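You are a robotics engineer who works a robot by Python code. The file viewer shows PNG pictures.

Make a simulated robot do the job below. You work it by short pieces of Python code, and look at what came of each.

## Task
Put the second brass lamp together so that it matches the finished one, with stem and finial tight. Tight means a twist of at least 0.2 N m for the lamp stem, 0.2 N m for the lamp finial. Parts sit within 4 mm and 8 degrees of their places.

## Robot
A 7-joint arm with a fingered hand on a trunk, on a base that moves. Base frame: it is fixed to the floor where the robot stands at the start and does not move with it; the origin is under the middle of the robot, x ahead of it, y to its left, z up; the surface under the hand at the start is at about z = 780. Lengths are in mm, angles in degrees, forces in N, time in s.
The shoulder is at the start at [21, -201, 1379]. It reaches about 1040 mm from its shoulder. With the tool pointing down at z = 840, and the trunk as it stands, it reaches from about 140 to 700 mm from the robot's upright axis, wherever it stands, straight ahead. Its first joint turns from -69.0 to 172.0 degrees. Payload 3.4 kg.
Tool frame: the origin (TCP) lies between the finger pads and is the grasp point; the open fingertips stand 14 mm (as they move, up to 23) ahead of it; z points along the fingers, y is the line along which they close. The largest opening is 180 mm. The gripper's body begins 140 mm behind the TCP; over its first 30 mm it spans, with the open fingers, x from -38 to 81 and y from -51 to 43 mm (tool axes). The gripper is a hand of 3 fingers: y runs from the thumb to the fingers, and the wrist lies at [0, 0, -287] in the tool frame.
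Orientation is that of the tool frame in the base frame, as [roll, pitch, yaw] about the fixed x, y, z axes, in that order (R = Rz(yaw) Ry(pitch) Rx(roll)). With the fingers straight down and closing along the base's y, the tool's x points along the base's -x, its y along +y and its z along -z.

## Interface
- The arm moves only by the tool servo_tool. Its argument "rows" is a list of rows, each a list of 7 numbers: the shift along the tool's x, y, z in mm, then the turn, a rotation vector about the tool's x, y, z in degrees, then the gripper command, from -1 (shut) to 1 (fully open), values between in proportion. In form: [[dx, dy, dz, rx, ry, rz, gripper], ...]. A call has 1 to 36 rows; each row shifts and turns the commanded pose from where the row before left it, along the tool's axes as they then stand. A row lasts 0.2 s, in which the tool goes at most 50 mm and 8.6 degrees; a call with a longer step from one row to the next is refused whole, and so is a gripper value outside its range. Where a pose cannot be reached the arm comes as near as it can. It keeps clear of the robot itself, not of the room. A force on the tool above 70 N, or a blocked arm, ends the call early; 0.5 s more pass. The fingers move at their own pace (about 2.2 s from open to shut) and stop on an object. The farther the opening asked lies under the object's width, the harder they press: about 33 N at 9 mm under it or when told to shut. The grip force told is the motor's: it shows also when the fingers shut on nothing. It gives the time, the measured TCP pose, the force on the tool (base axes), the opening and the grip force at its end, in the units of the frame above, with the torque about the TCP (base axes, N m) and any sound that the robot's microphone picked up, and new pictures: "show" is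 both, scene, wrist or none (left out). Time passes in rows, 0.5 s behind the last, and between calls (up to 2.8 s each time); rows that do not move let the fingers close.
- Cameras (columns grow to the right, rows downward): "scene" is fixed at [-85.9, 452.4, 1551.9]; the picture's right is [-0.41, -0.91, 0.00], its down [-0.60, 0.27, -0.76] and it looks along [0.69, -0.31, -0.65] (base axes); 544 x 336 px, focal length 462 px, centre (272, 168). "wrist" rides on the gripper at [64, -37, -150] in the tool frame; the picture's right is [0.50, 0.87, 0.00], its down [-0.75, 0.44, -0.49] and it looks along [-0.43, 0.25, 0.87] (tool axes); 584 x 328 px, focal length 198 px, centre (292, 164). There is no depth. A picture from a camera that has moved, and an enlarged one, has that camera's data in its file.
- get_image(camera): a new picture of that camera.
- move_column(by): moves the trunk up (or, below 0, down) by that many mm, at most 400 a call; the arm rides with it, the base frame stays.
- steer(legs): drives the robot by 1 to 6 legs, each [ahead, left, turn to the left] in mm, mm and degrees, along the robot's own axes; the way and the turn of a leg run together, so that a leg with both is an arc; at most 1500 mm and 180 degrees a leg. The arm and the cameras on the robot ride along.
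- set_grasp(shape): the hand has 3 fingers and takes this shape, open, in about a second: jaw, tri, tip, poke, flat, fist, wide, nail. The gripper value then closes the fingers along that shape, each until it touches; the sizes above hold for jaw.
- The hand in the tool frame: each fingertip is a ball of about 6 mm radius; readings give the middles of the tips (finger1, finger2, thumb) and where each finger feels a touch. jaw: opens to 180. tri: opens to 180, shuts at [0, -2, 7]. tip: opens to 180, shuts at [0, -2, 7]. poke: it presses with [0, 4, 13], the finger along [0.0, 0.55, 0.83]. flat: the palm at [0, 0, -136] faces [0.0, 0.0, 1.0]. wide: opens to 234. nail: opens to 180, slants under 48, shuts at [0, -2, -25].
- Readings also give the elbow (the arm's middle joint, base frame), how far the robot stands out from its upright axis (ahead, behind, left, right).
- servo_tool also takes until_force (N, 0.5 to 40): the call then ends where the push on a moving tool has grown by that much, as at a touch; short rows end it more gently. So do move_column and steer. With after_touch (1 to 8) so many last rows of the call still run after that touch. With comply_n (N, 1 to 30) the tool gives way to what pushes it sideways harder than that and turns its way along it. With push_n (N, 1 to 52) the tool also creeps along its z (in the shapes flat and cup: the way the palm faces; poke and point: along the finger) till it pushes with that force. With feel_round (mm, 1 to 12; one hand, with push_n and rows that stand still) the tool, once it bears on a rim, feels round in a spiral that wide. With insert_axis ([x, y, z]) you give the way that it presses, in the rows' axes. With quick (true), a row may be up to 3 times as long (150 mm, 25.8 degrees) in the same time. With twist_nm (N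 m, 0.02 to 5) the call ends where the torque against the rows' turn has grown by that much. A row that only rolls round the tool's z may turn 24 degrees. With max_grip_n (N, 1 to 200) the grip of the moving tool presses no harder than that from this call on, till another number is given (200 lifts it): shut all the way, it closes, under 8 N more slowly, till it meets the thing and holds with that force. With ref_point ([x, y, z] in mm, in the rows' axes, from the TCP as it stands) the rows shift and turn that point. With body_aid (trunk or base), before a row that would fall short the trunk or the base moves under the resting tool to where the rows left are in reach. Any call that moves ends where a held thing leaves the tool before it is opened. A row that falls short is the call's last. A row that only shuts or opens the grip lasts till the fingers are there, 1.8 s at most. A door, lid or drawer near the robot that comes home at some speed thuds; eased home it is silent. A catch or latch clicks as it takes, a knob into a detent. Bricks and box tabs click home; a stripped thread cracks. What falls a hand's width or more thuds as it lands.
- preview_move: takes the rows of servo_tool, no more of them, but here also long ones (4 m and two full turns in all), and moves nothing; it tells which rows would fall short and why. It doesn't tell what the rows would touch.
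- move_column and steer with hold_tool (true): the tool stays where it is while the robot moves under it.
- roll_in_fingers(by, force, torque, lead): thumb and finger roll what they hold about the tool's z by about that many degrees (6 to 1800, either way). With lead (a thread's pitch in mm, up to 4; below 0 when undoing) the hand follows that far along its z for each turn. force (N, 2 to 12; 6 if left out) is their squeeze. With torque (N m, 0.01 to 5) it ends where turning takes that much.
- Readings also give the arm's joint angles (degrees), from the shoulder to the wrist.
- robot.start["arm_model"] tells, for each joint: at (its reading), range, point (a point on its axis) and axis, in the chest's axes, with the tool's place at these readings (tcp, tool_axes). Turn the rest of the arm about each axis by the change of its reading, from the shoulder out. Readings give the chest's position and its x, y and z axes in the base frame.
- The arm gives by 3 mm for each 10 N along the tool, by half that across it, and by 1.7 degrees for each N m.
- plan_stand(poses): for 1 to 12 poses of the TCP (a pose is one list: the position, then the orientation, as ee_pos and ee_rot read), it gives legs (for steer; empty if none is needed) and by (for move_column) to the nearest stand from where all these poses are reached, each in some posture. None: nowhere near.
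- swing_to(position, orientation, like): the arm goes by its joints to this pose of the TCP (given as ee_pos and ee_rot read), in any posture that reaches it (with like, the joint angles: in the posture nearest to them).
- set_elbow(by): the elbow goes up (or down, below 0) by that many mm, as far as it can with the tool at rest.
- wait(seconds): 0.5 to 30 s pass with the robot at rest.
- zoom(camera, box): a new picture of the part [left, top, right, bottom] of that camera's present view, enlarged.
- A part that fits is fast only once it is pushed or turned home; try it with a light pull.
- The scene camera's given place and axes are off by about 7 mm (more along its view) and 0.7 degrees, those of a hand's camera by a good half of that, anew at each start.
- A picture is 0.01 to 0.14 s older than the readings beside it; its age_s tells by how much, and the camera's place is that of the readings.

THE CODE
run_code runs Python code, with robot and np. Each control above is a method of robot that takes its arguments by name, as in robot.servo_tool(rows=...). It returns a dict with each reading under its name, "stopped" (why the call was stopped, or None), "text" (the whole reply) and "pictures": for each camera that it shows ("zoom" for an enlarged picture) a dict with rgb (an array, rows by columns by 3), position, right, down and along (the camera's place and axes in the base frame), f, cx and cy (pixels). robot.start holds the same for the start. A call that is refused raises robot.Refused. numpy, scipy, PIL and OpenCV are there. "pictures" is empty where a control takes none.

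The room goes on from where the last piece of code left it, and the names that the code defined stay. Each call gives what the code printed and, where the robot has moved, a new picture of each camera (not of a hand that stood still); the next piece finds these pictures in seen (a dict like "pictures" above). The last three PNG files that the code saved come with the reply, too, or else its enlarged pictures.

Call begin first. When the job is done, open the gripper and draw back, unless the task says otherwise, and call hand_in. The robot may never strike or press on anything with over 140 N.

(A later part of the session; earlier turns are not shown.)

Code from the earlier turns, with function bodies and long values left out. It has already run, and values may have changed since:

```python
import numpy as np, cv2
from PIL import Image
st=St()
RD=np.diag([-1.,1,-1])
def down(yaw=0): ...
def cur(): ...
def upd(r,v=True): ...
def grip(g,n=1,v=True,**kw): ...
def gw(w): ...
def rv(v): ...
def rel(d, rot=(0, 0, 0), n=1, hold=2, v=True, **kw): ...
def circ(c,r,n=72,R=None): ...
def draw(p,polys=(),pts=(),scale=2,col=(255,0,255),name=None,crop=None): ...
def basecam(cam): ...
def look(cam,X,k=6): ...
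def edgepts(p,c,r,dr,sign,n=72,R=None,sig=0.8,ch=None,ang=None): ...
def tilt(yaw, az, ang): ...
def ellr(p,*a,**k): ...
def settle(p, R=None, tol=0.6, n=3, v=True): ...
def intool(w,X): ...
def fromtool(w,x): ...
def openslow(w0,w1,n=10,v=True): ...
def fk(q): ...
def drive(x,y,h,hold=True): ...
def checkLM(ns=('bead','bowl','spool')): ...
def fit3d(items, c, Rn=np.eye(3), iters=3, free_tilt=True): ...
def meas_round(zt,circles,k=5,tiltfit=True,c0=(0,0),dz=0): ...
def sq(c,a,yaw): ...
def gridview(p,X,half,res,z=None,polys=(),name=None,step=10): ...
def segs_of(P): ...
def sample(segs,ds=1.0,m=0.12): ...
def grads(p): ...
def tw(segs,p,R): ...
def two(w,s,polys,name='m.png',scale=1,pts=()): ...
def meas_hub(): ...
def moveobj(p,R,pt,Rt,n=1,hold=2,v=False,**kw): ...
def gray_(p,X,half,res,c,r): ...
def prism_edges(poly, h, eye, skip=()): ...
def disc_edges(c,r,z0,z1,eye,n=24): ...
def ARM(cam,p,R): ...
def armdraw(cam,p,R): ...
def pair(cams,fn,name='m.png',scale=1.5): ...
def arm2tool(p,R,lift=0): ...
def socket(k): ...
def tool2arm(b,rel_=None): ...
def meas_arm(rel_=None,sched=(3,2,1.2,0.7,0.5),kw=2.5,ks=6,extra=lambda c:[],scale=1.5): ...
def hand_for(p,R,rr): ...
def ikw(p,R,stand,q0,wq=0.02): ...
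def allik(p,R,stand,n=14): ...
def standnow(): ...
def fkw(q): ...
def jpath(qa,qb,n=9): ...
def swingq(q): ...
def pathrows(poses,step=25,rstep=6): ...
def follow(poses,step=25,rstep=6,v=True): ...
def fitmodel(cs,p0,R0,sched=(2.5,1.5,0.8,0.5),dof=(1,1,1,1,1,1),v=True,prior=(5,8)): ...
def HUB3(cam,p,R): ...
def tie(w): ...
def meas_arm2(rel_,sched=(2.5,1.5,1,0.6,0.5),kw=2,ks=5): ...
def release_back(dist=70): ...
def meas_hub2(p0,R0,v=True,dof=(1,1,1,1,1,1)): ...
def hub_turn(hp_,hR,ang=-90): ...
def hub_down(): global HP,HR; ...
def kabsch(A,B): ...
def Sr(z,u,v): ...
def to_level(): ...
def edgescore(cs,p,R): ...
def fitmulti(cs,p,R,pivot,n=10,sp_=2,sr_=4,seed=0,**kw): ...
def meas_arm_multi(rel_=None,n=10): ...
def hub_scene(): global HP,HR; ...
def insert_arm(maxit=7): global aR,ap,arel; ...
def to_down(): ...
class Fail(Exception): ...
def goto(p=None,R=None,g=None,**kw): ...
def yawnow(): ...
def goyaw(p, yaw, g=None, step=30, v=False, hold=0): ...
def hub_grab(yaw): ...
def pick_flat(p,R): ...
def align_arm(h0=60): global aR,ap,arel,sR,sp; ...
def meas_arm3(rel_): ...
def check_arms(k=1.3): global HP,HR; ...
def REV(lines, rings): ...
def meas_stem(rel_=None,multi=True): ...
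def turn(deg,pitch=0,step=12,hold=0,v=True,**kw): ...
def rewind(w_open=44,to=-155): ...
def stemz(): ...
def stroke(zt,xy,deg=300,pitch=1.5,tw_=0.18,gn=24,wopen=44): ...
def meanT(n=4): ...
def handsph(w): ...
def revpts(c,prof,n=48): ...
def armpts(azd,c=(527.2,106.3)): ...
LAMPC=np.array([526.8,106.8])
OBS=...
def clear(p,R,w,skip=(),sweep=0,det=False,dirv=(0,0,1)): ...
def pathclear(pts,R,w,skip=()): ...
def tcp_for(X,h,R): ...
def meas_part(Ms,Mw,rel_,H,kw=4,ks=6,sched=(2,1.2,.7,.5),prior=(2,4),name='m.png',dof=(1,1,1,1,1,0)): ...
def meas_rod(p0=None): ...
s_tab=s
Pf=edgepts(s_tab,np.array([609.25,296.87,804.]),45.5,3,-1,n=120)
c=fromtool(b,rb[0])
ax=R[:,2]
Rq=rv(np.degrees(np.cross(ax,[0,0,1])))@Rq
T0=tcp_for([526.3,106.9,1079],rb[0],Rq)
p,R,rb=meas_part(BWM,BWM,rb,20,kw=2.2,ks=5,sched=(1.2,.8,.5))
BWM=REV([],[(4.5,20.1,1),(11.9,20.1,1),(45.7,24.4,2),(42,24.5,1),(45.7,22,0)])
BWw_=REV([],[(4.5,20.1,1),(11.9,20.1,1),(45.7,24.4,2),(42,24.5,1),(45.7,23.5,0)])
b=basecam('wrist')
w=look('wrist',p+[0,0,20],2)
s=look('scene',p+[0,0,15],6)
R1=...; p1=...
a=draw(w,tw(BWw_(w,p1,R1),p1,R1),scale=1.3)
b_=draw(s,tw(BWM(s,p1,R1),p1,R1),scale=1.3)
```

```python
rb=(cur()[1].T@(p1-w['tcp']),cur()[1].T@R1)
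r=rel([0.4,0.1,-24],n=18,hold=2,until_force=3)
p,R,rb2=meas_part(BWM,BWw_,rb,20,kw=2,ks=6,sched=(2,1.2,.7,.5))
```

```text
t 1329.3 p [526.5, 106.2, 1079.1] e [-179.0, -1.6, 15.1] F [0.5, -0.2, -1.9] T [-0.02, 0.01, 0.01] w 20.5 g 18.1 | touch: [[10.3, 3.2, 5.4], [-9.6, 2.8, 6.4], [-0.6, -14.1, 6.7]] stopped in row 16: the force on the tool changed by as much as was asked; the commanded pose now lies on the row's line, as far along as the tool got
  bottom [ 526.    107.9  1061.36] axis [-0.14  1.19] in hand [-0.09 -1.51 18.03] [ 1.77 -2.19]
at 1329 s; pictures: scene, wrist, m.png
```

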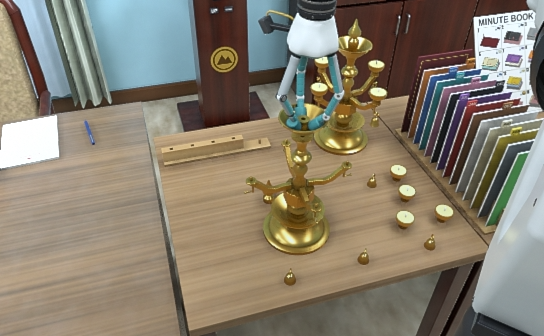

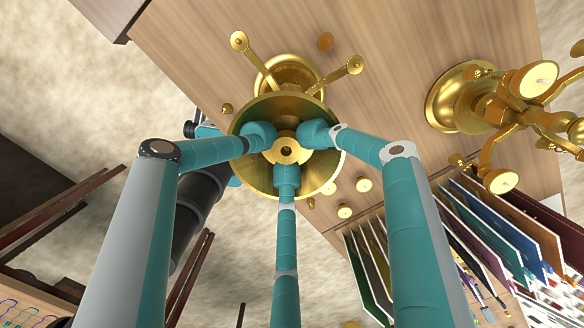

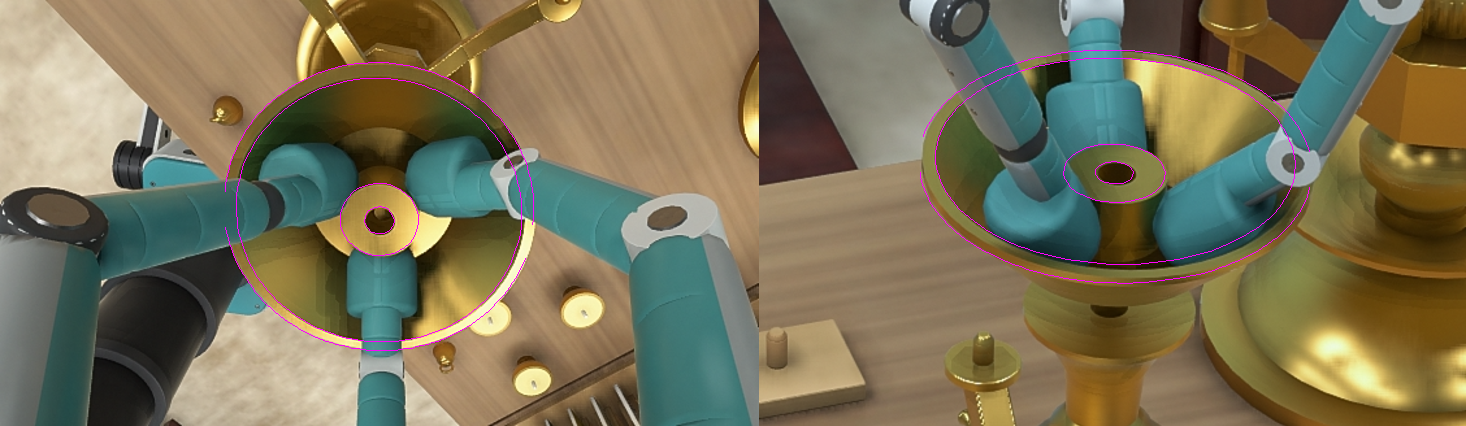

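```python
r=rel([0.2,-1.2,0.3],n=3,hold=3)
r=rel([0,0,-6],n=6,hold=2,until_force=3)
if not r['stopped']:
    r=rel([0,0,-17],n=14,hold=2,until_force=3.5)
p,R,rb2=meas_part(BWM,BWw_,rb,20,kw=2,ks=6,sched=(2,1.2,.7,.5))
```

```text
t 1330.6 p [526.5, 104.5, 1079.1] e [-179.1, -1.5, 15.1] F [-0.12, -0.39, -2.66] T [-0.02, 0.03, 0.03] w 20.7 g 18.1 | touch: [[11.4, 2.9, 6.2], [-10.4, 2.2, 6.2], [-0.6, -14.2, 6.8]]
t 1332.4 p [526.9, 104.6, 1073.0] e [-179.1, -1.4, 15.1] F [-0.22, 0.11, -3.11] T [0.03, 0.03, 0.01] w 20.7 g 17.8 | touch: [[10.8, 2.9, 5.3], [-10.0, 1.9, 5.7], [-1.0, -13.8, 7.0]]
t 1335.9 p [527.8, 105.3, 1059.1] e [-179.1, -1.4, 15.1] F [0.0, -1.4, -1.0] T [0.03, 0.01, 0.02] w 20.6 g 18.6 | touch: [[11.2, 2.9, 5.3], [-10.1, 1.6, 7.2], [0.5, -14.2, 6.9]] stopped in row 15: the force on the tool changed by as much as was asked; the commanded pose now lies on the row's line, as far along as the tool got
  bottom [ 527.06  107.51 1041.17] axis [-0.22  1.  ] in hand [ 0.32 -2.13 18.06] [ 1.45 -1.92]
at 1336 s; pictures: scene, wrist, m.png
```

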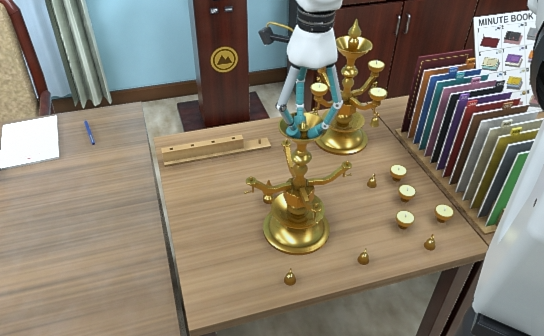

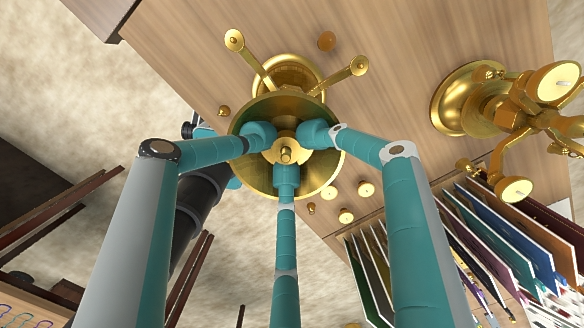

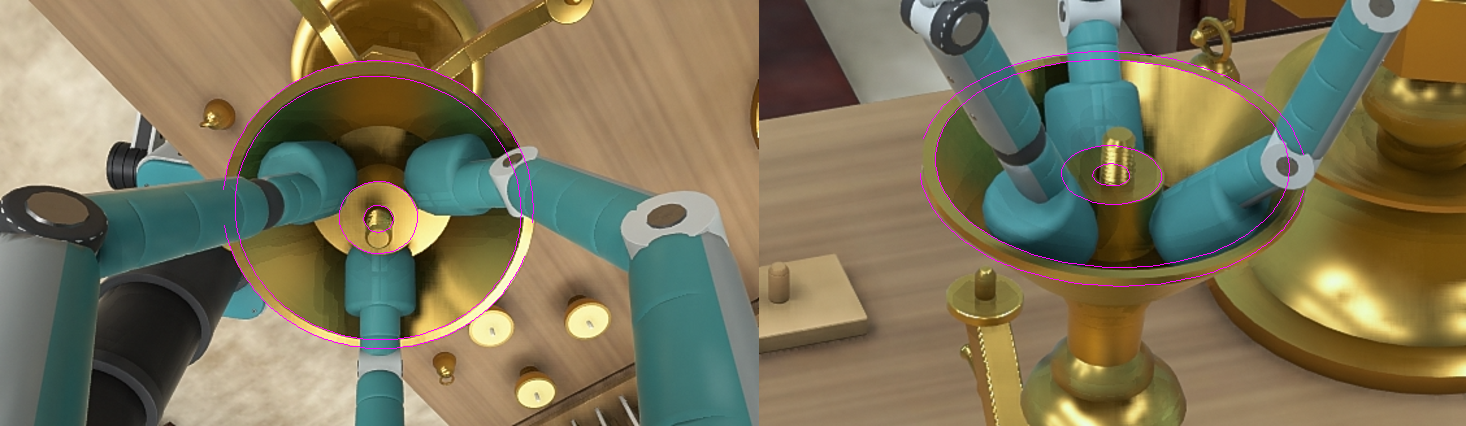

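```python
rel([-0.3,-0.4,0.3],hold=1,v=False)
openslow(18,31,6)
goto([526.8,105.5,1075],down(195),step=3,v=False); goto([526.8,105.5,1110],down(195),step=10,v=False)
del OBS['bowl']; OBS['top']=revpts(LAMPC,[(10,981),(21,991),(8,1001),(12,1003),(9,1020),(21,1041),(46,1064),(46,1066)])
goto([660,190,1105],down(195),gw(44),step=20,v=False)
FN=np.array([635.5,127.1,780.5])
best=[]
for ang in (12,15,18):
  for azt in (230,245,260):
    for y in range(120,300,10):
        R=tilt(y,azt,ang); G=FN+[0,0,33]-R[:,2]*7
        best.append((clear(G,R,42,skip=('finial',),sweep=60,dirv=-R[:,2]),ang,azt,y))
best.sort(reverse=True); print([b for b in best if b[1]==12][:4],[b for b in best if b[1]==15][:6],[b for b in best if b[1]==18][:4])
goto([680,200,960],down(195),step=20,hold=2)
w=look('wrist',FN+[0,0,30],5); s=look('scene',FN+[0,0,30],8)
P=[circ(FN+[0,0,z],r) for r,z in [(13.2,0),(13.2,12),(15,33),(0.5,66.5)]]
two(w,s,P,scale=1.3)
```

```text
t 1338.2 p [528.0, 105.3, 1058.9] e [-179.1, -1.6, 15.1] F [-0.27, 0.05, -0.36] T [0.05, 0.0, 0.03] w 29.1 g 0.1 | touch: [-, [-28.2, 8.3, 7.8], -]
[(8.2, 12, 230, 250), (8.2, 12, 230, 130), (4.2, 12, 245, 250), (4.2, 12, 245, 130)] [(12.1, 15, 230, 250), (12.1, 15, 230, 130), (7.0, 15, 245, 250), (7.0, 15, 245, 130), (6.1, 15, 230, 260), (6.1, 15, 230, 140)] [(13.8, 18, 230, 250), (13.8, 18, 230, 130), (10.0, 18, 245, 250), (10.0, 18, 245, 130)]
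t 1345.4 p [680.8, 201.2, 962.1] e [179.9, -0.1, 15.2] F [0.47, -0.04, -0.36] T [0.01, 0.02, 0.02] w 45.7 g 0.0 |
at 1345 s; pictures: scene, wrist, m.png
```

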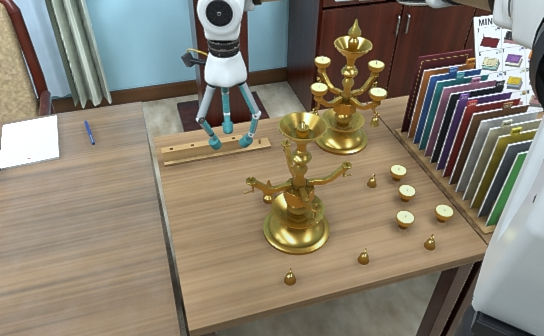

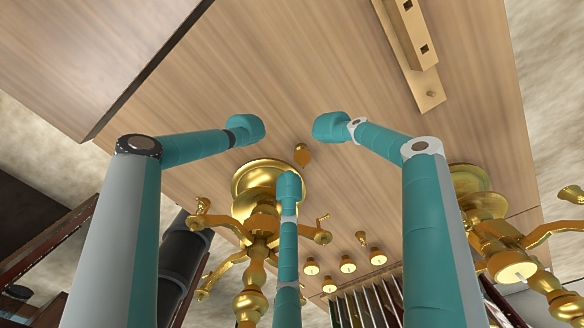

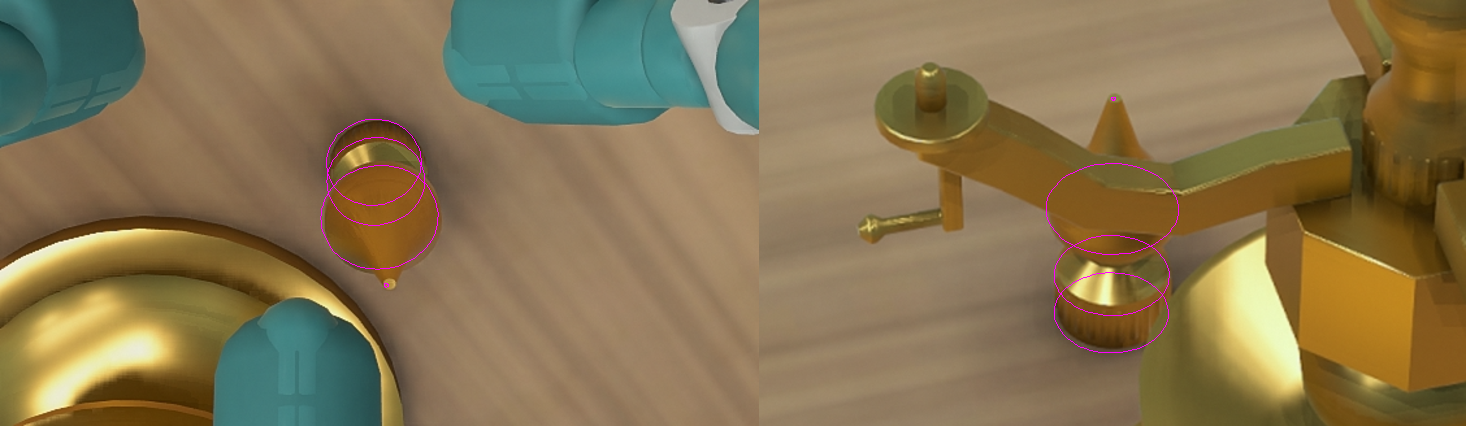

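```python
RF=np.array([777.3,-157.4,1061.4]); s=look('scene',RF+[0,0,33],6.5)
e=np.cross(s['along'],[0,0,1]); vd=RF-s['position']; e=np.cross(vd,[0,0,1]); e/=np.linalg.norm(e)
P=[np.array([RF+e*-20+[0,0,z],RF+e*20+[0,0,z]]) for z in range(0,71,10)]+[np.array([RF+e*r,RF+e*r+[0,0,70]]) for r in (-15,0,15)]
a=draw(s,P,scale=2.5,crop=(150,0,400,336)); b_=draw(s,[],scale=2.5,crop=(150,0,400,336)); Image.fromarray(np.hstack([a,b_])).save('a.png')
```

```text
at 1345 s; pictures: a.png
```

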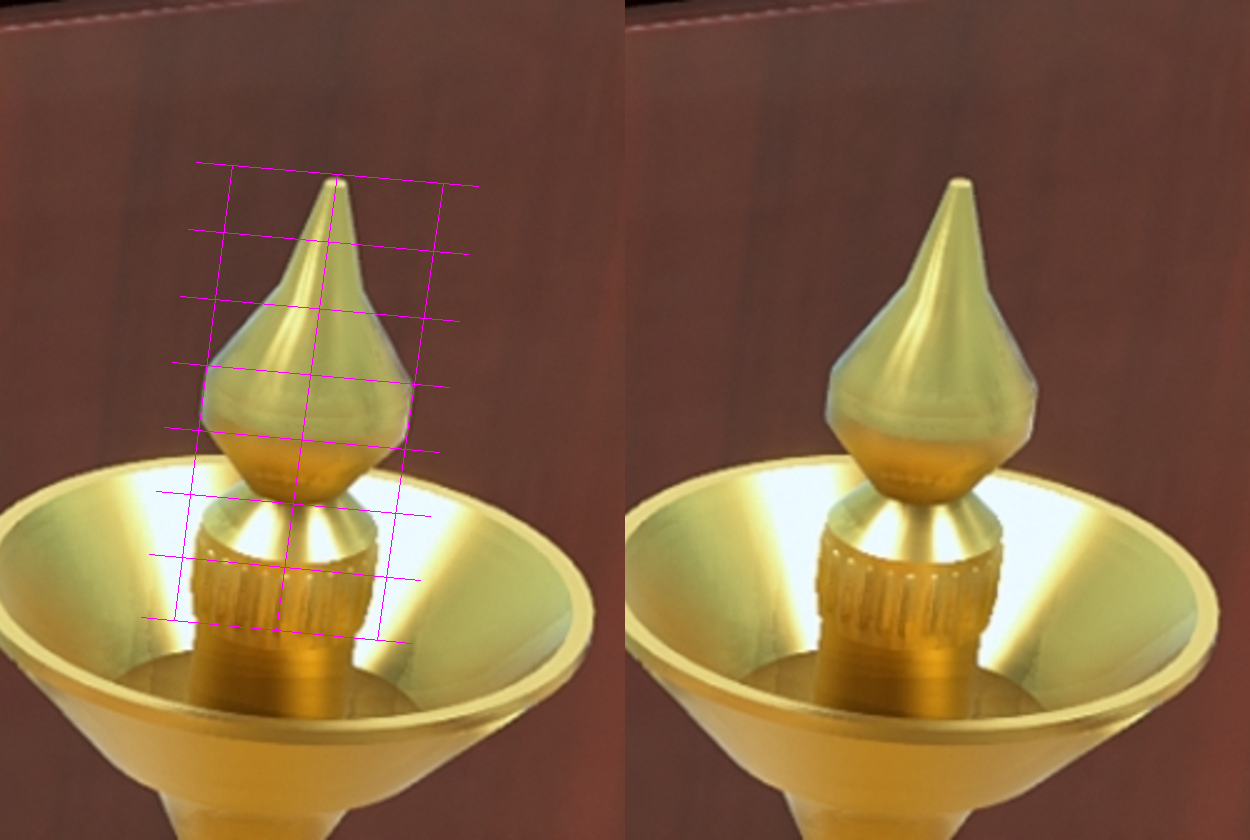

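```python
OBS['finial']=revpts(FN[:2],[(13,781),(13,793),(15,813),(1,847)])
best=[]
for azt in (210,220,230):
    for y in range(236,266,4):
        R=tilt(y,azt,13); G=FN+[0,0,32.5]-R[:,2]*7
        best.append((clear(G,R,42,skip=('finial',),sweep=120,dirv=-R[:,2]+np.array([0.15,0.15,0])),azt,y))
best.sort(reverse=True); print(best[:6])
_,azt,y=best[0]; Rf=tilt(y,azt,13); G=FN+[0.3,0.3,32.5]-Rf[:,2]*7
path=[G,G-Rf[:,2]*40,G-Rf[:,2]*130+[12,12,0]]; print(pathclear(path,Rf,42,skip=('finial',)))
goto([690,190,975],Rf,gw(42),v=False); goto(path[2],Rf,step=15,v=False)
r=goto(path[1],Rf,step=6,until_force=3,hold=2)
FNM=REV([(13.2,1,13.2,12),(15,30,15,36),(14.5,37.5,6.5,49.5),(5.8,51,2,65.5)],[(13.2,0.3,0),(13.2,12.8,0),(1.7,66.5,1)])
w=look('wrist',FN+[0,0,35],3.5); s=look('scene',FN+[0,0,30],6)
p,R=fitmodel([(w,FNM),(s,FNM)],FN,np.eye(3),dof=(1,1,0,0,0,0),sched=(2,1.2,.7))
pw,R=fitmodel([(w,FNM)],FN,np.eye(3),dof=(1,1,0,0,0,0),sched=(2,1.2,.7))
pair([w,s],lambda c:tw(FNM(c,p,R),p,R),scale=1.3)
```

```text
[(12.9, 210, 248), (10.9, 210, 252), (10.4, 220, 248), (10.3, 220, 252), (9.5, 230, 252), (9.4, 210, 244)]
{'lamp': (14.0, 2, 0), 'arm0': (13.2, 1, 0)}
t 1353.8 p [646.2, 130.7, 858.2] e [-171.8, 10.0, 68.5] F [0.33, 0.23, -0.24] T [0.0, 0.0, 0.02] w 40.6 g 0.1 | 
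fit p [636.77 126.21 780.5 ] euler [0. 0. 0.] n [109, 74] inl 0.64
fit p [636.63 125.82 780.5 ] euler [0. 0. 0.] n [115] inl 0.71
at 1354 s; pictures: scene, wrist, m.png
```

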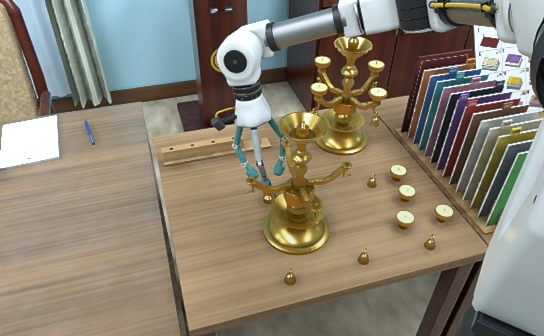

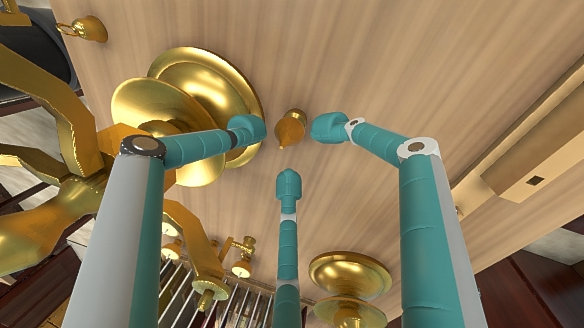

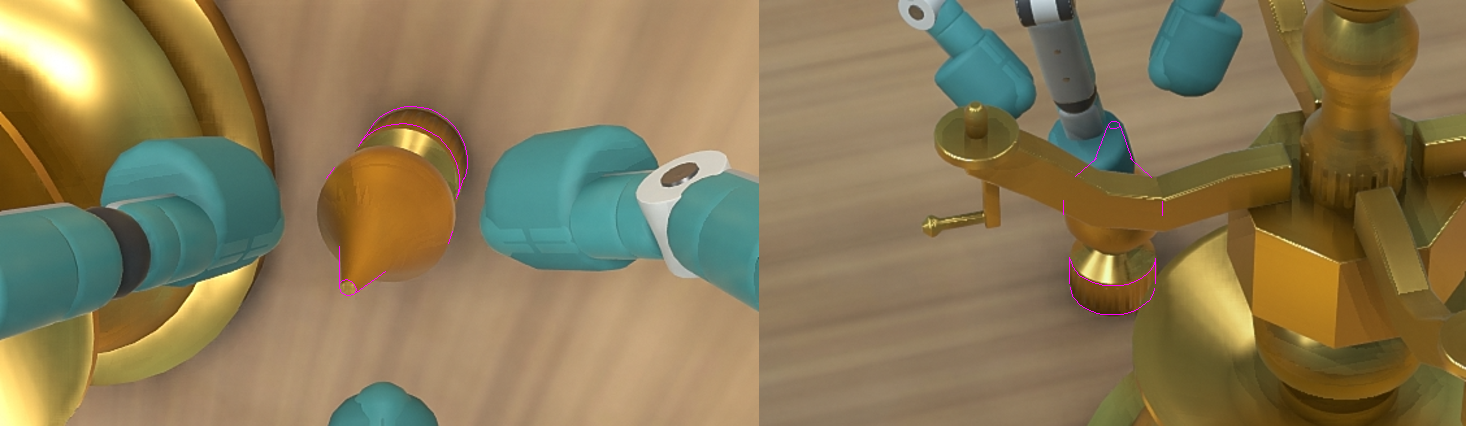

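```python
FN=np.array([636.7,125.9,780.5]); G=FN+[0,0,32.3]-Rf[:,2]*7
r=goto(G-Rf[:,2]*14,Rf,step=5,until_force=3,hold=1)
r=goto(G,Rf,step=3,until_force=2.5,hold=2); settle(G,Rf,tol=0.7)
r=grip(gw(22),8,max_grip_n=12); print(r['fingertips'])
r=rel([2,2,6],n=4,hold=3)
w=look('wrist',FN+[0,0,35],3.5); s=look('scene',FN+[0,0,30],6)
p,R=fitmodel([(w,FNM),(s,FNM)],FN+[2,2,6],np.eye(3),dof=(1,1,1,1,1,0),sched=(3,2,1.2,.7))
pair([w,s],lambda c:tw(FNM(c,p,R),p,R),scale=1.3)
```

```text
t 1355.7 p [640.0, 128.6, 832.9] e [-172.0, 10.5, 69.0] F [0.2, 0.0, -0.1] T [0.01, -0.01, -0.01] w 40.6 g 0.2 | 
t 1357.2 p [639.3, 125.7, 818.9] e [-172.0, 10.5, 69.0] F [0.32, 0.17, 0.06] T [-0.01, 0.0, 0.0] w 40.6 g 0.0 | 
tcp [638.01 127.03 819.65] err [ 0.06 -0.34 -0.03]
t 1361.0 p [639.0, 127.3, 819.5] e [-172.0, 10.1, 68.5] F [-0.05, -0.23, 0.06] T [-0.05, -0.04, 0.03] w 27.5 g 9.2 | touch: [[13.7, 7.0, 4.5], [-12.3, 7.6, 5.9], [-1.0, -14.9, 5.5]]
[[17.6, 9.6, 6.3], [-15.4, 9.1, 7.1], [0.1, -18.6, 6.7]]
t 1362.5 p [639.8, 127.8, 826.3] e [-172.0, 10.0, 68.5] F [0.19, 0.16, -1.69] T [-0.01, -0.03, 0.02] w 28.4 g 8.2 | touch: [[13.9, 7.1, 4.5], [-12.3, 6.6, 6.4], [-0.7, -15.0, 5.7]]
fit p [640.28 128.59 787.2 ] euler [ 1.   -1.54 -0.02] n [80, 81] inl 0.78
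at 1363 s; pictures: scene, wrist, m.png
```

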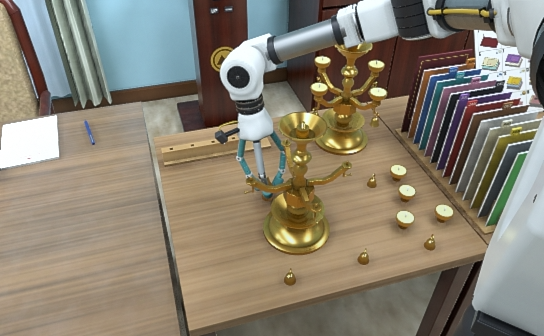

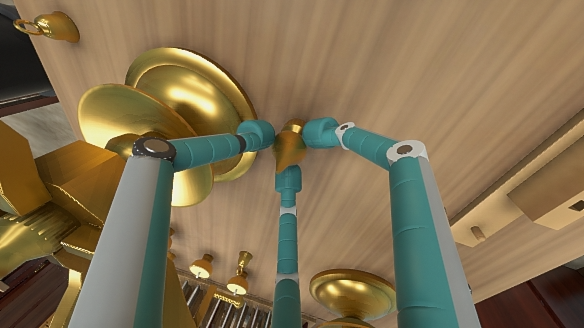

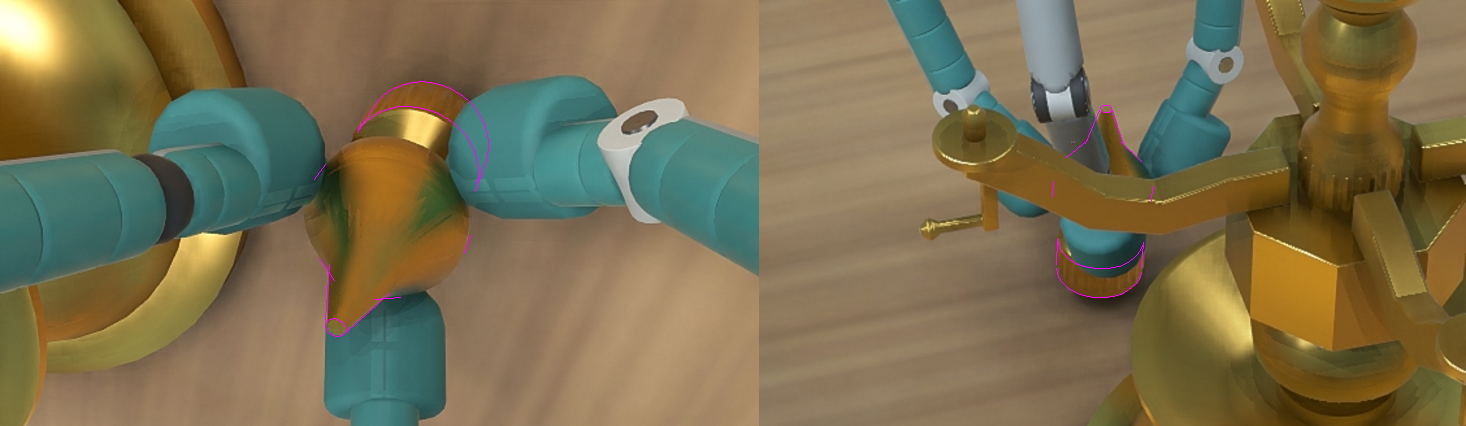

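```python
p0=cur()[0]; d=np.array([675,215,0])-[p[0],p[1],0]
print(pathclear([p0,p0+d],Rf,30,skip=('finial',)))
r=goto(p0+d,Rf,step=8,hold=2)
r=rel([0,0,-9],n=9,hold=2,until_force=2)
openslow(24,44,8)
FN=np.array([675,215,780.5])
w=look('wrist',FN+[0,0,35],3.5); s=look('scene',FN+[0,0,30],6)
p,R=fitmodel([(w,FNM),(s,FNM)],FN,np.eye(3),dof=(1,1,0,0,0,0),sched=(3,2,1.2,.7)); FN=p
pair([w,s],lambda c:tw(FNM(c,p,R),p,R),scale=1.3)
```

```text
{'lamp': (19.7, 2, 0), 'arm0': (14.9, 1, 0)}
t 1365.4 p [676.1, 214.5, 825.5] e [-172.0, 10.1, 68.5] F [-0.11, 0.09, -2.06] T [-0.01, -0.03, -0.03] w 27.9 g 11.8 | touch: [[13.1, 6.8, 4.8], [-11.6, 7.3, 6.4], [0.4, -15.1, 5.9]]
t 1368.0 p [675.4, 214.5, 818.7] e [-172.0, 10.1, 68.5] F [-0.37, 0.49, 0.77] T [0.0, 0.0, 0.03] w 27.9 g 12.1 | touch: [[14.3, 6.9, 4.7], [-12.6, 7.3, 5.4], [-0.5, -14.9, 6.1]] stopped in row 11: the force on the tool changed by as much as was asked; the commanded pose now lies on the row's line, as far along as the tool got
t 1370.3 p [675.6, 214.9, 818.4] e [-172.0, 10.0, 68.5] F [-0.01, 0.02, -0.33] T [0.02, -0.01, 0.0] w 45.2 g 0.1 | 
fit p [675.27 215.6  780.5 ] euler [0. 0. 0.] n [137, 65] inl 0.53
at 1370 s; pictures: scene, wrist, m.png
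```

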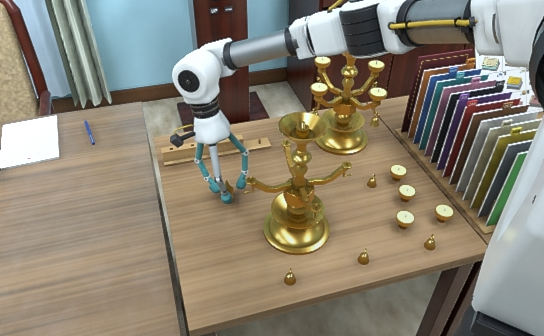

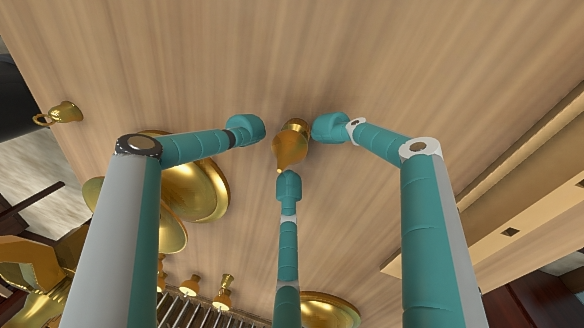

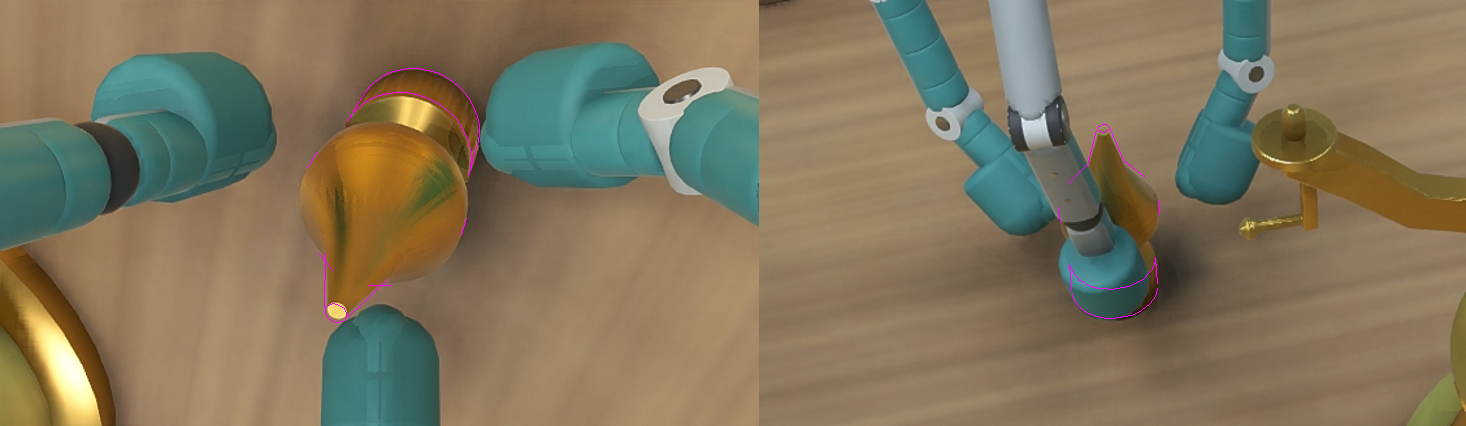

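```python
OBS['finial']=revpts(FN[:2],[(13,781),(13,793),(15,813),(1,847)])
print(clear(np.array([FN[0],FN[1],795.5]),down(215),44,skip=('finial',),sweep=320,det=True))
goto([FN[0],FN[1],821],down(248),step=3,rstep=3,v=False)
goto([FN[0],FN[1],821],down(215),step=3,rstep=5,hold=2)
w=look('wrist',FN+[0,0,35],3.5); pw,R=fitmodel([(w,FNM)],FN,np.eye(3),dof=(1,1,0,0,0,0),sched=(2,1.2,.7))
r=goto([pw[0],pw[1],795.8],down(215),step=3,until_force=2,hold=2); settle([pw[0],pw[1],795.8],down(215),tol=0.8)
openslow(44,32,4,v=False); r=grip(-1,5,max_grip_n=20); print(r['fingertips'])
r=rel([0,0,25],n=6,hold=3)
p,R,rf=meas_part(FNM,FNM,(np.array([0,-1,15.]),RD.T),66,kw=2.6,ks=6,sched=(2.5,1.5,1,.6))
```

```text
{}
t 1373.8 p [676.6, 214.3, 821.7] e [-179.9, 0.2, 35.3] F [-0.21, 0.32, -0.53] T [-0.01, 0.01, 0.03] w 45.4 g 0.0 | 
fit p [675.01 215.69 780.5 ] euler [0. 0. 0.] n [116] inl 0.62
t 1376.2 p [673.8, 216.8, 796.2] e [179.9, -0.5, 34.9] F [0.48, -0.08, 0.06] T [-0.02, 0.02, 0.0] w 45.4 g 0.0 | 
tcp [674.62 215.06 795.86] err [ 0.38  0.63 -0.06]
t 1381.9 p [675.3, 215.1, 795.8] e [-180.0, -0.2, 34.8] F [-0.15, 0.27, -0.13] T [0.0, 0.02, -0.02] w 20.1 g 13.4 | touch: [[11.2, 6.9, 6.7], [-10.0, 6.7, 7.1], [1.8, -12.4, 7.2]]
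[[14.4, 9.1, 7.3], [-13.0, 8.1, 6.9], [0.4, -15.3, 7.0]]
t 1383.8 p [675.1, 215.0, 821.7] e [-180.0, -0.2, 34.8] F [-0.37, -0.08, -2.05] T [0.01, 0.05, 0.01] w 20.3 g 19.8 | touch: [[11.9, 6.7, 6.7], [-9.1, 7.0, 7.1], [0.8, -10.8, 6.6]]
  bottom [675.31 215.   807.05] axis [-0.18 -0.29] in hand [ 0.35  0.11 14.41] [-0.11  0.13]
at 1384 s; pictures: scene, wrist, m.png
```

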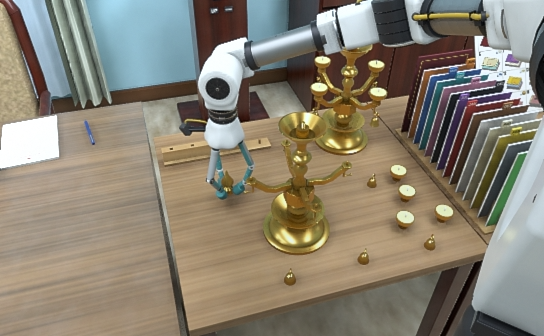

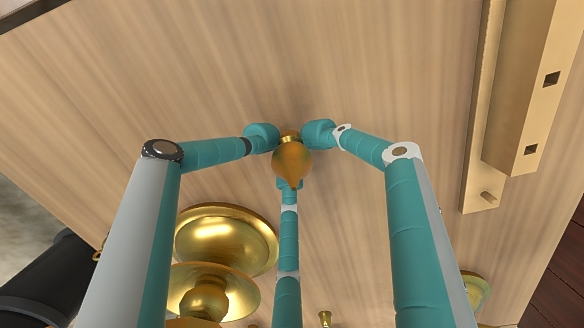

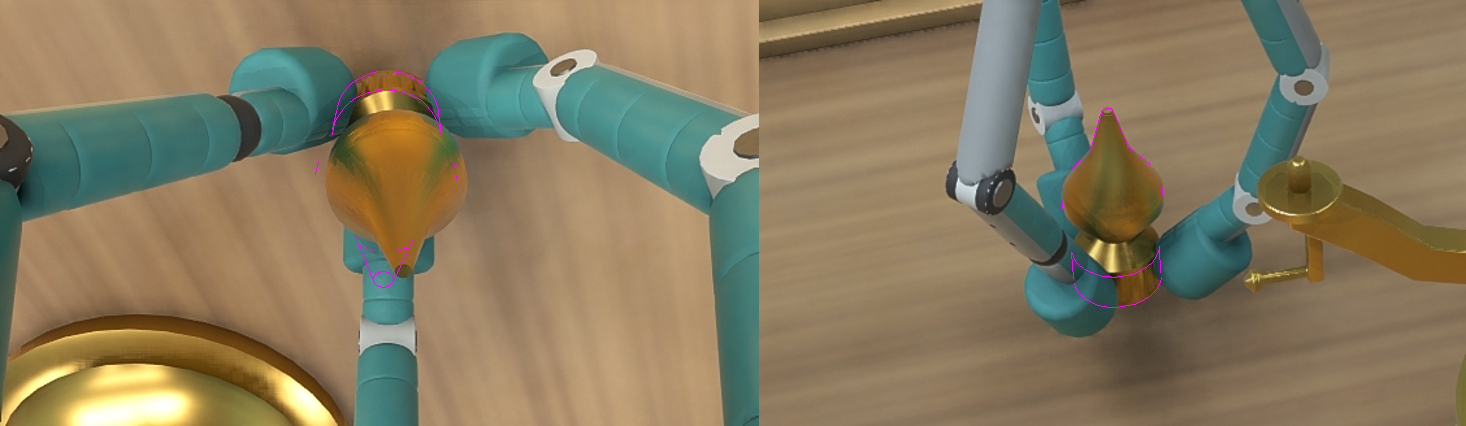

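```python
goto([675,215,1105],down(215),step=25,v=False)
goto([526.5,107,1102],down(212),step=20,hold=3)
def meas_fin(rel_,multi=True):
    b=basecam('wrist'); Rt=b['tool'][1]; p,R=fromtool(b,rel_[0]),Rt@rel_[1]
    w=look('wrist',p+R[:,2]*42,2.8); s=look('scene',p+R[:,2]*30,6)
    if multi: p,R=fitmulti([(w,FNM),(s,FNM)],p,R,np.array([0,0,8.]),n=14,sp_=0.7,sr_=2.5,sched=(2,1.2,.7,.5),prior=(2,4),dof=(1,1,1,1,1,0))
    else: p,R=fitmodel([(w,FNM),(s,FNM)],p,R,sched=(1.5,1,.6,.5),prior=(2,4),dof=(1,1,1,1,1,0),v=False)
    pair([w,s],lambda c:tw(FNM(c,p,R),p,R),scale=1.4)
    rr=(Rt.T@(p-w['tcp']),Rt.T@R); print('  bottom',p,'axis',np.degrees(R[:2,2]),'in hand',rr[0],np.degrees(rr[1][:2,2])); return p,R,rr
p,R,rf=meas_fin(rf)
```

```text
t 1390.6 p [525.8, 107.6, 1101.3] e [179.9, -0.1, 31.8] F [-0.28, -0.18, -1.9] T [-0.02, 0.03, 0.02] w 19.2 g 20.6 | touch: [[12.0, 7.4, 7.0], [-9.5, 7.2, 6.1], [1.1, -12.2, 6.9]]
scores [0.494, 0.489, 0.467, 0.397, 0.336] p [ 527.37  107.15 1085.63] [   1.48   -1.78 -148.59]
  bottom [ 527.37  107.15 1085.63] axis [0.75 2.19] in hand [ 0.93  1.49 15.38] [ 1.89 -1.37]
at 1391 s; pictures: scene, wrist, m.png
```

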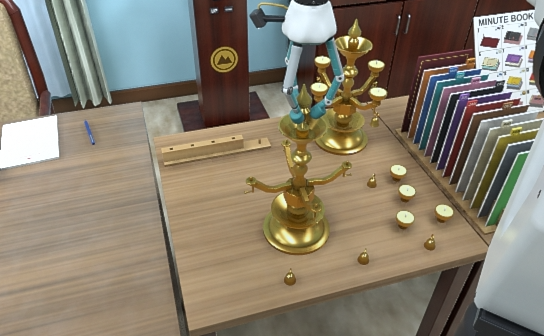

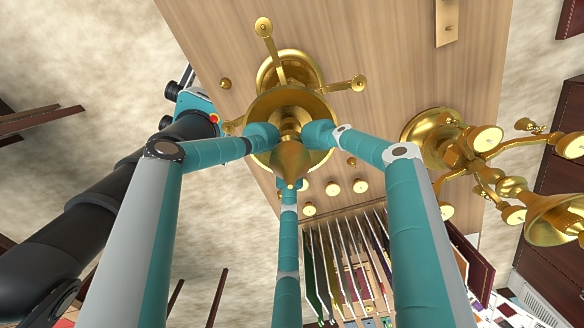

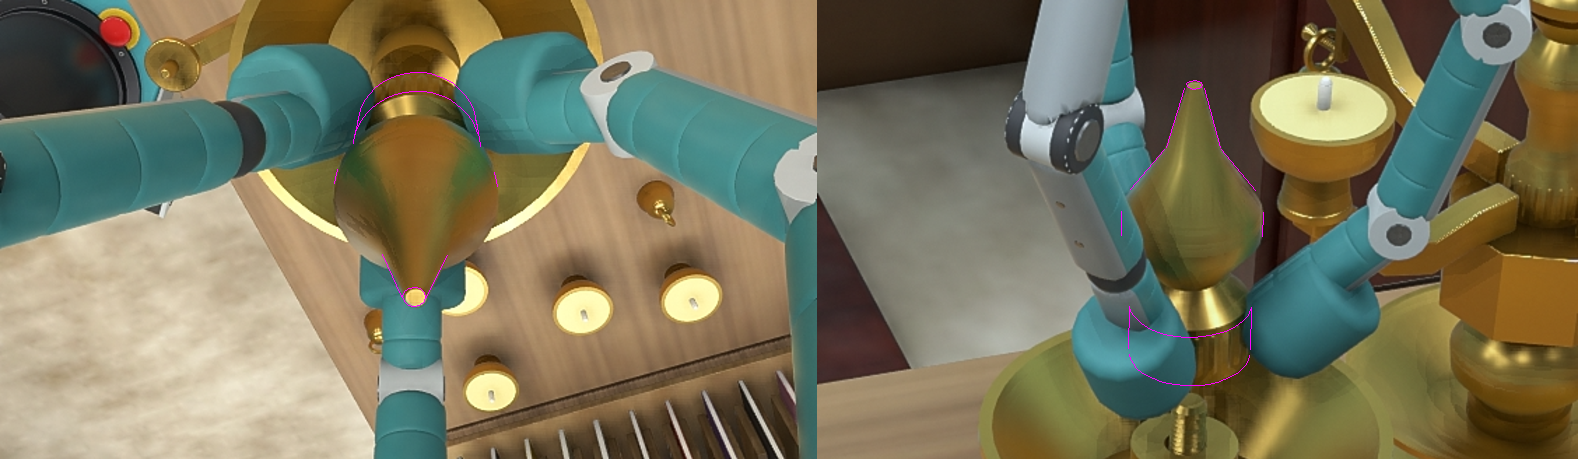

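```python
Rq=rv(np.degrees(np.cross(R[:,2],[0,0,1])))@cur()[1]
T0=tcp_for([526.4,107.0,1078],rf[0],Rq); goto(T0+[0,0,2],Rq,step=4,hold=1,v=False); settle(T0,Rq,tol=0.5)
p,R,rf=meas_fin(rf)
```

```text
tcp [ 525.22  107.31 1093.72] err [-0.63 -0.11 -0.35]
scores [0.515, 0.504, 0.502, 0.501, 0.497] p [ 526.35  107.02 1077.58] [  -0.74    0.45 -150.38]
  bottom [ 526.35  107.02 1077.58] axis [-0.02 -0.87] in hand [ 0.16  1.29 16.13] [ 1.83 -0.87]
at 1396 s; pictures: scene, wrist, m.png
```

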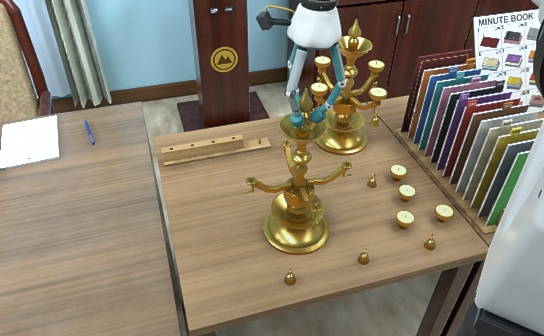

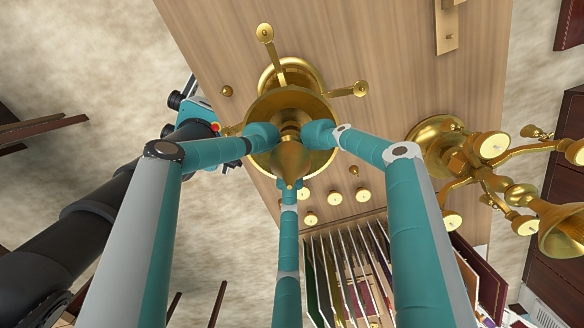

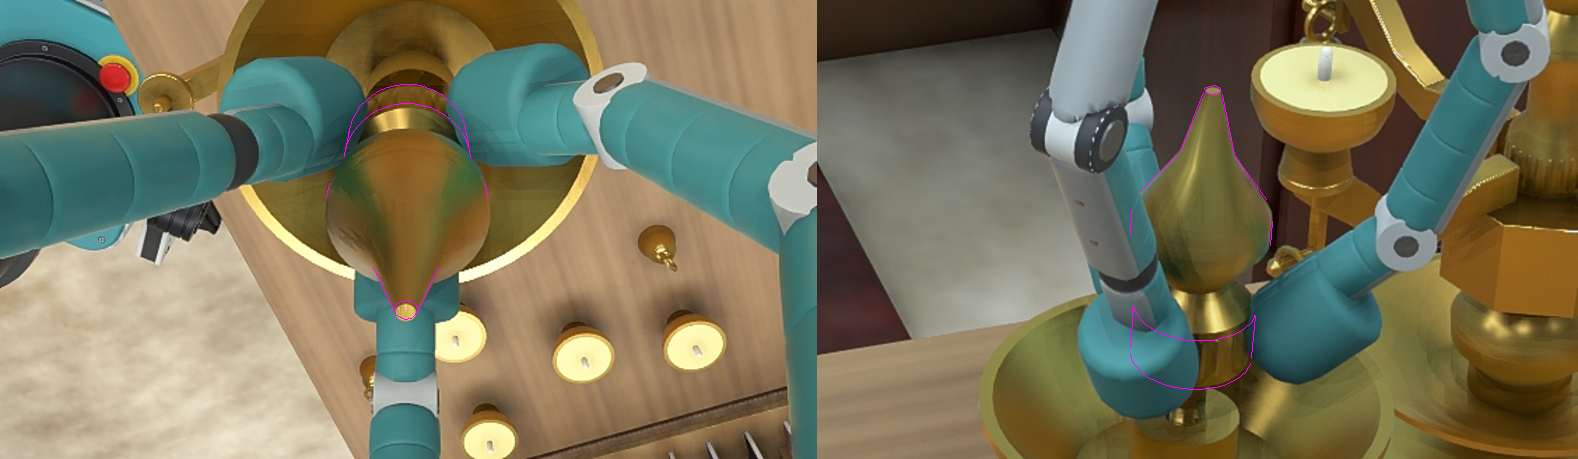

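```python
r=rel([0,0,-17],n=17,hold=2,until_force=3)
r=upd(robot.wait(seconds=0.6))
p,R,rf2=meas_fin(rf)
```

```text
t 1399.1 p [524.2, 107.3, 1083.4] e [-178.5, -2.2, 31.7] F [1.1, -1.3, -0.6] T [-0.02, 0.03, 0.0] w 19.8 g 19.9 | touch: [[10.6, 8.2, 7.5], [-8.6, 7.3, 6.9], [1.0, -11.1, 6.8]] stopped in row 15: the force on the tool changed by as much as was asked; the commanded pose now lies on the row's line, as far along as the tool got
t 1399.7 p [524.2, 107.3, 1083.4] e [-178.5, -2.2, 31.7] F [0.33, -1.18, -1.68] T [-0.07, 0.02, -0.04] w 19.8 g 20.0 | touch: [[10.7, 8.5, 7.5], [-9.7, 8.1, 7.0], [1.9, -10.3, 6.9]]
scores [0.529, 0.527, 0.526, 0.523, 0.486] p [ 526.17  106.41 1066.07] [   0.61   -0.29 -149.32]
  bottom [ 526.17  106.41 1066.07] axis [-0.07  0.67] in hand [ 0.35  2.19 15.8 ] [ 2.5  -2.11]
at 1400 s; pictures: scene, wrist, m.png
```

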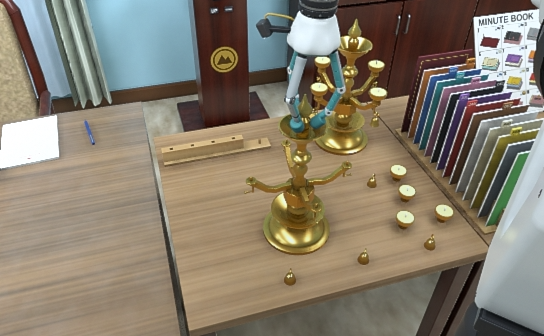

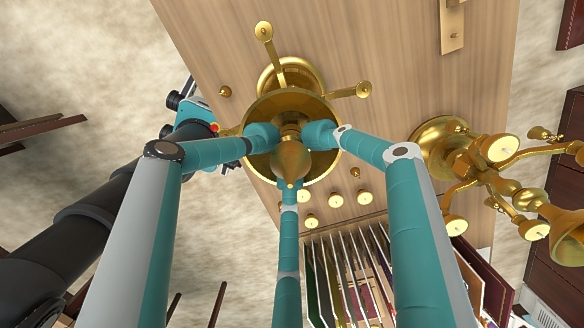

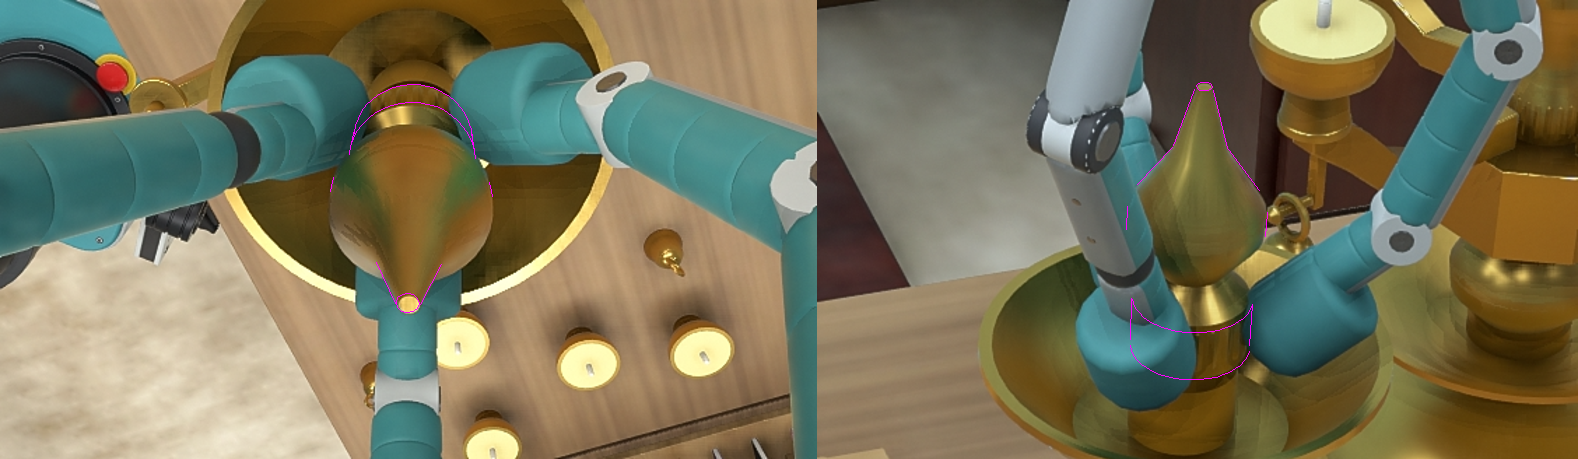

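```python
r=rel([0,0,-0.7],n=1,hold=2)
p0,R0=cur(); ax=R0.T@np.array([0,0,-1.]); refp=R0.T@(np.array([526.3,106.8,1074])-basecam('wrist')['tcp']); print(ax,refp,st.last['joint angles'])
n=18; rows=[[*(ax*1.25*10/360),*(ax*10),float(st.grip)]]*n+[[0,0,0,0,0,0,float(st.grip)]]*3
r=upd(robot.servo_tool(rows=rows,ref_point=[float(x) for x in refp],twist_nm=0.18)); print(r['joint angles'])
p,R,rf2=meas_fin(rf2)
```

```text
t 1400.9 p [524.1, 107.4, 1083.3] e [-178.5, -2.2, 31.7] F [0.24, -1.71, -0.1] T [-0.03, 0.02, -0.01] w 19.7 g 20.3 | touch: [[11.0, 8.4, 6.5], [-8.7, 8.1, 6.6], [1.1, -10.6, 6.9]]
[-0.04  0.03  1.  ] [1.02 1.81 7.8 ] [76.9, 70.2, -76.3, 119.5, -94.4, 90.9, -37.7]
t 1405.8 p [529.3, 107.6, 1080.9] e [-178.8, -2.2, -148.2] F [2.05, 0.46, -2.17] T [0.0, -0.07, 0.06] w 19.7 g 19.7 | touch: [[11.2, 8.2, 6.8], [-8.9, 8.0, 6.7], [0.4, -10.8, 6.7]]
[74.7, 66.1, -73.6, 115.3, -94.0, 97.2, 141.7]
scores [0.489, 0.46, 0.455, 0.448, 0.415] p [ 526.9   107.6  1065.37] [ 0.08 -0.9  35.13]
  bottom [ 526.9   107.6  1065.37] axis [-0.69 -0.58] in hand [ 0.29  1.88 15.31] [ 3.09 -1.33]
at 1406 s; pictures: scene, wrist, m.png
```

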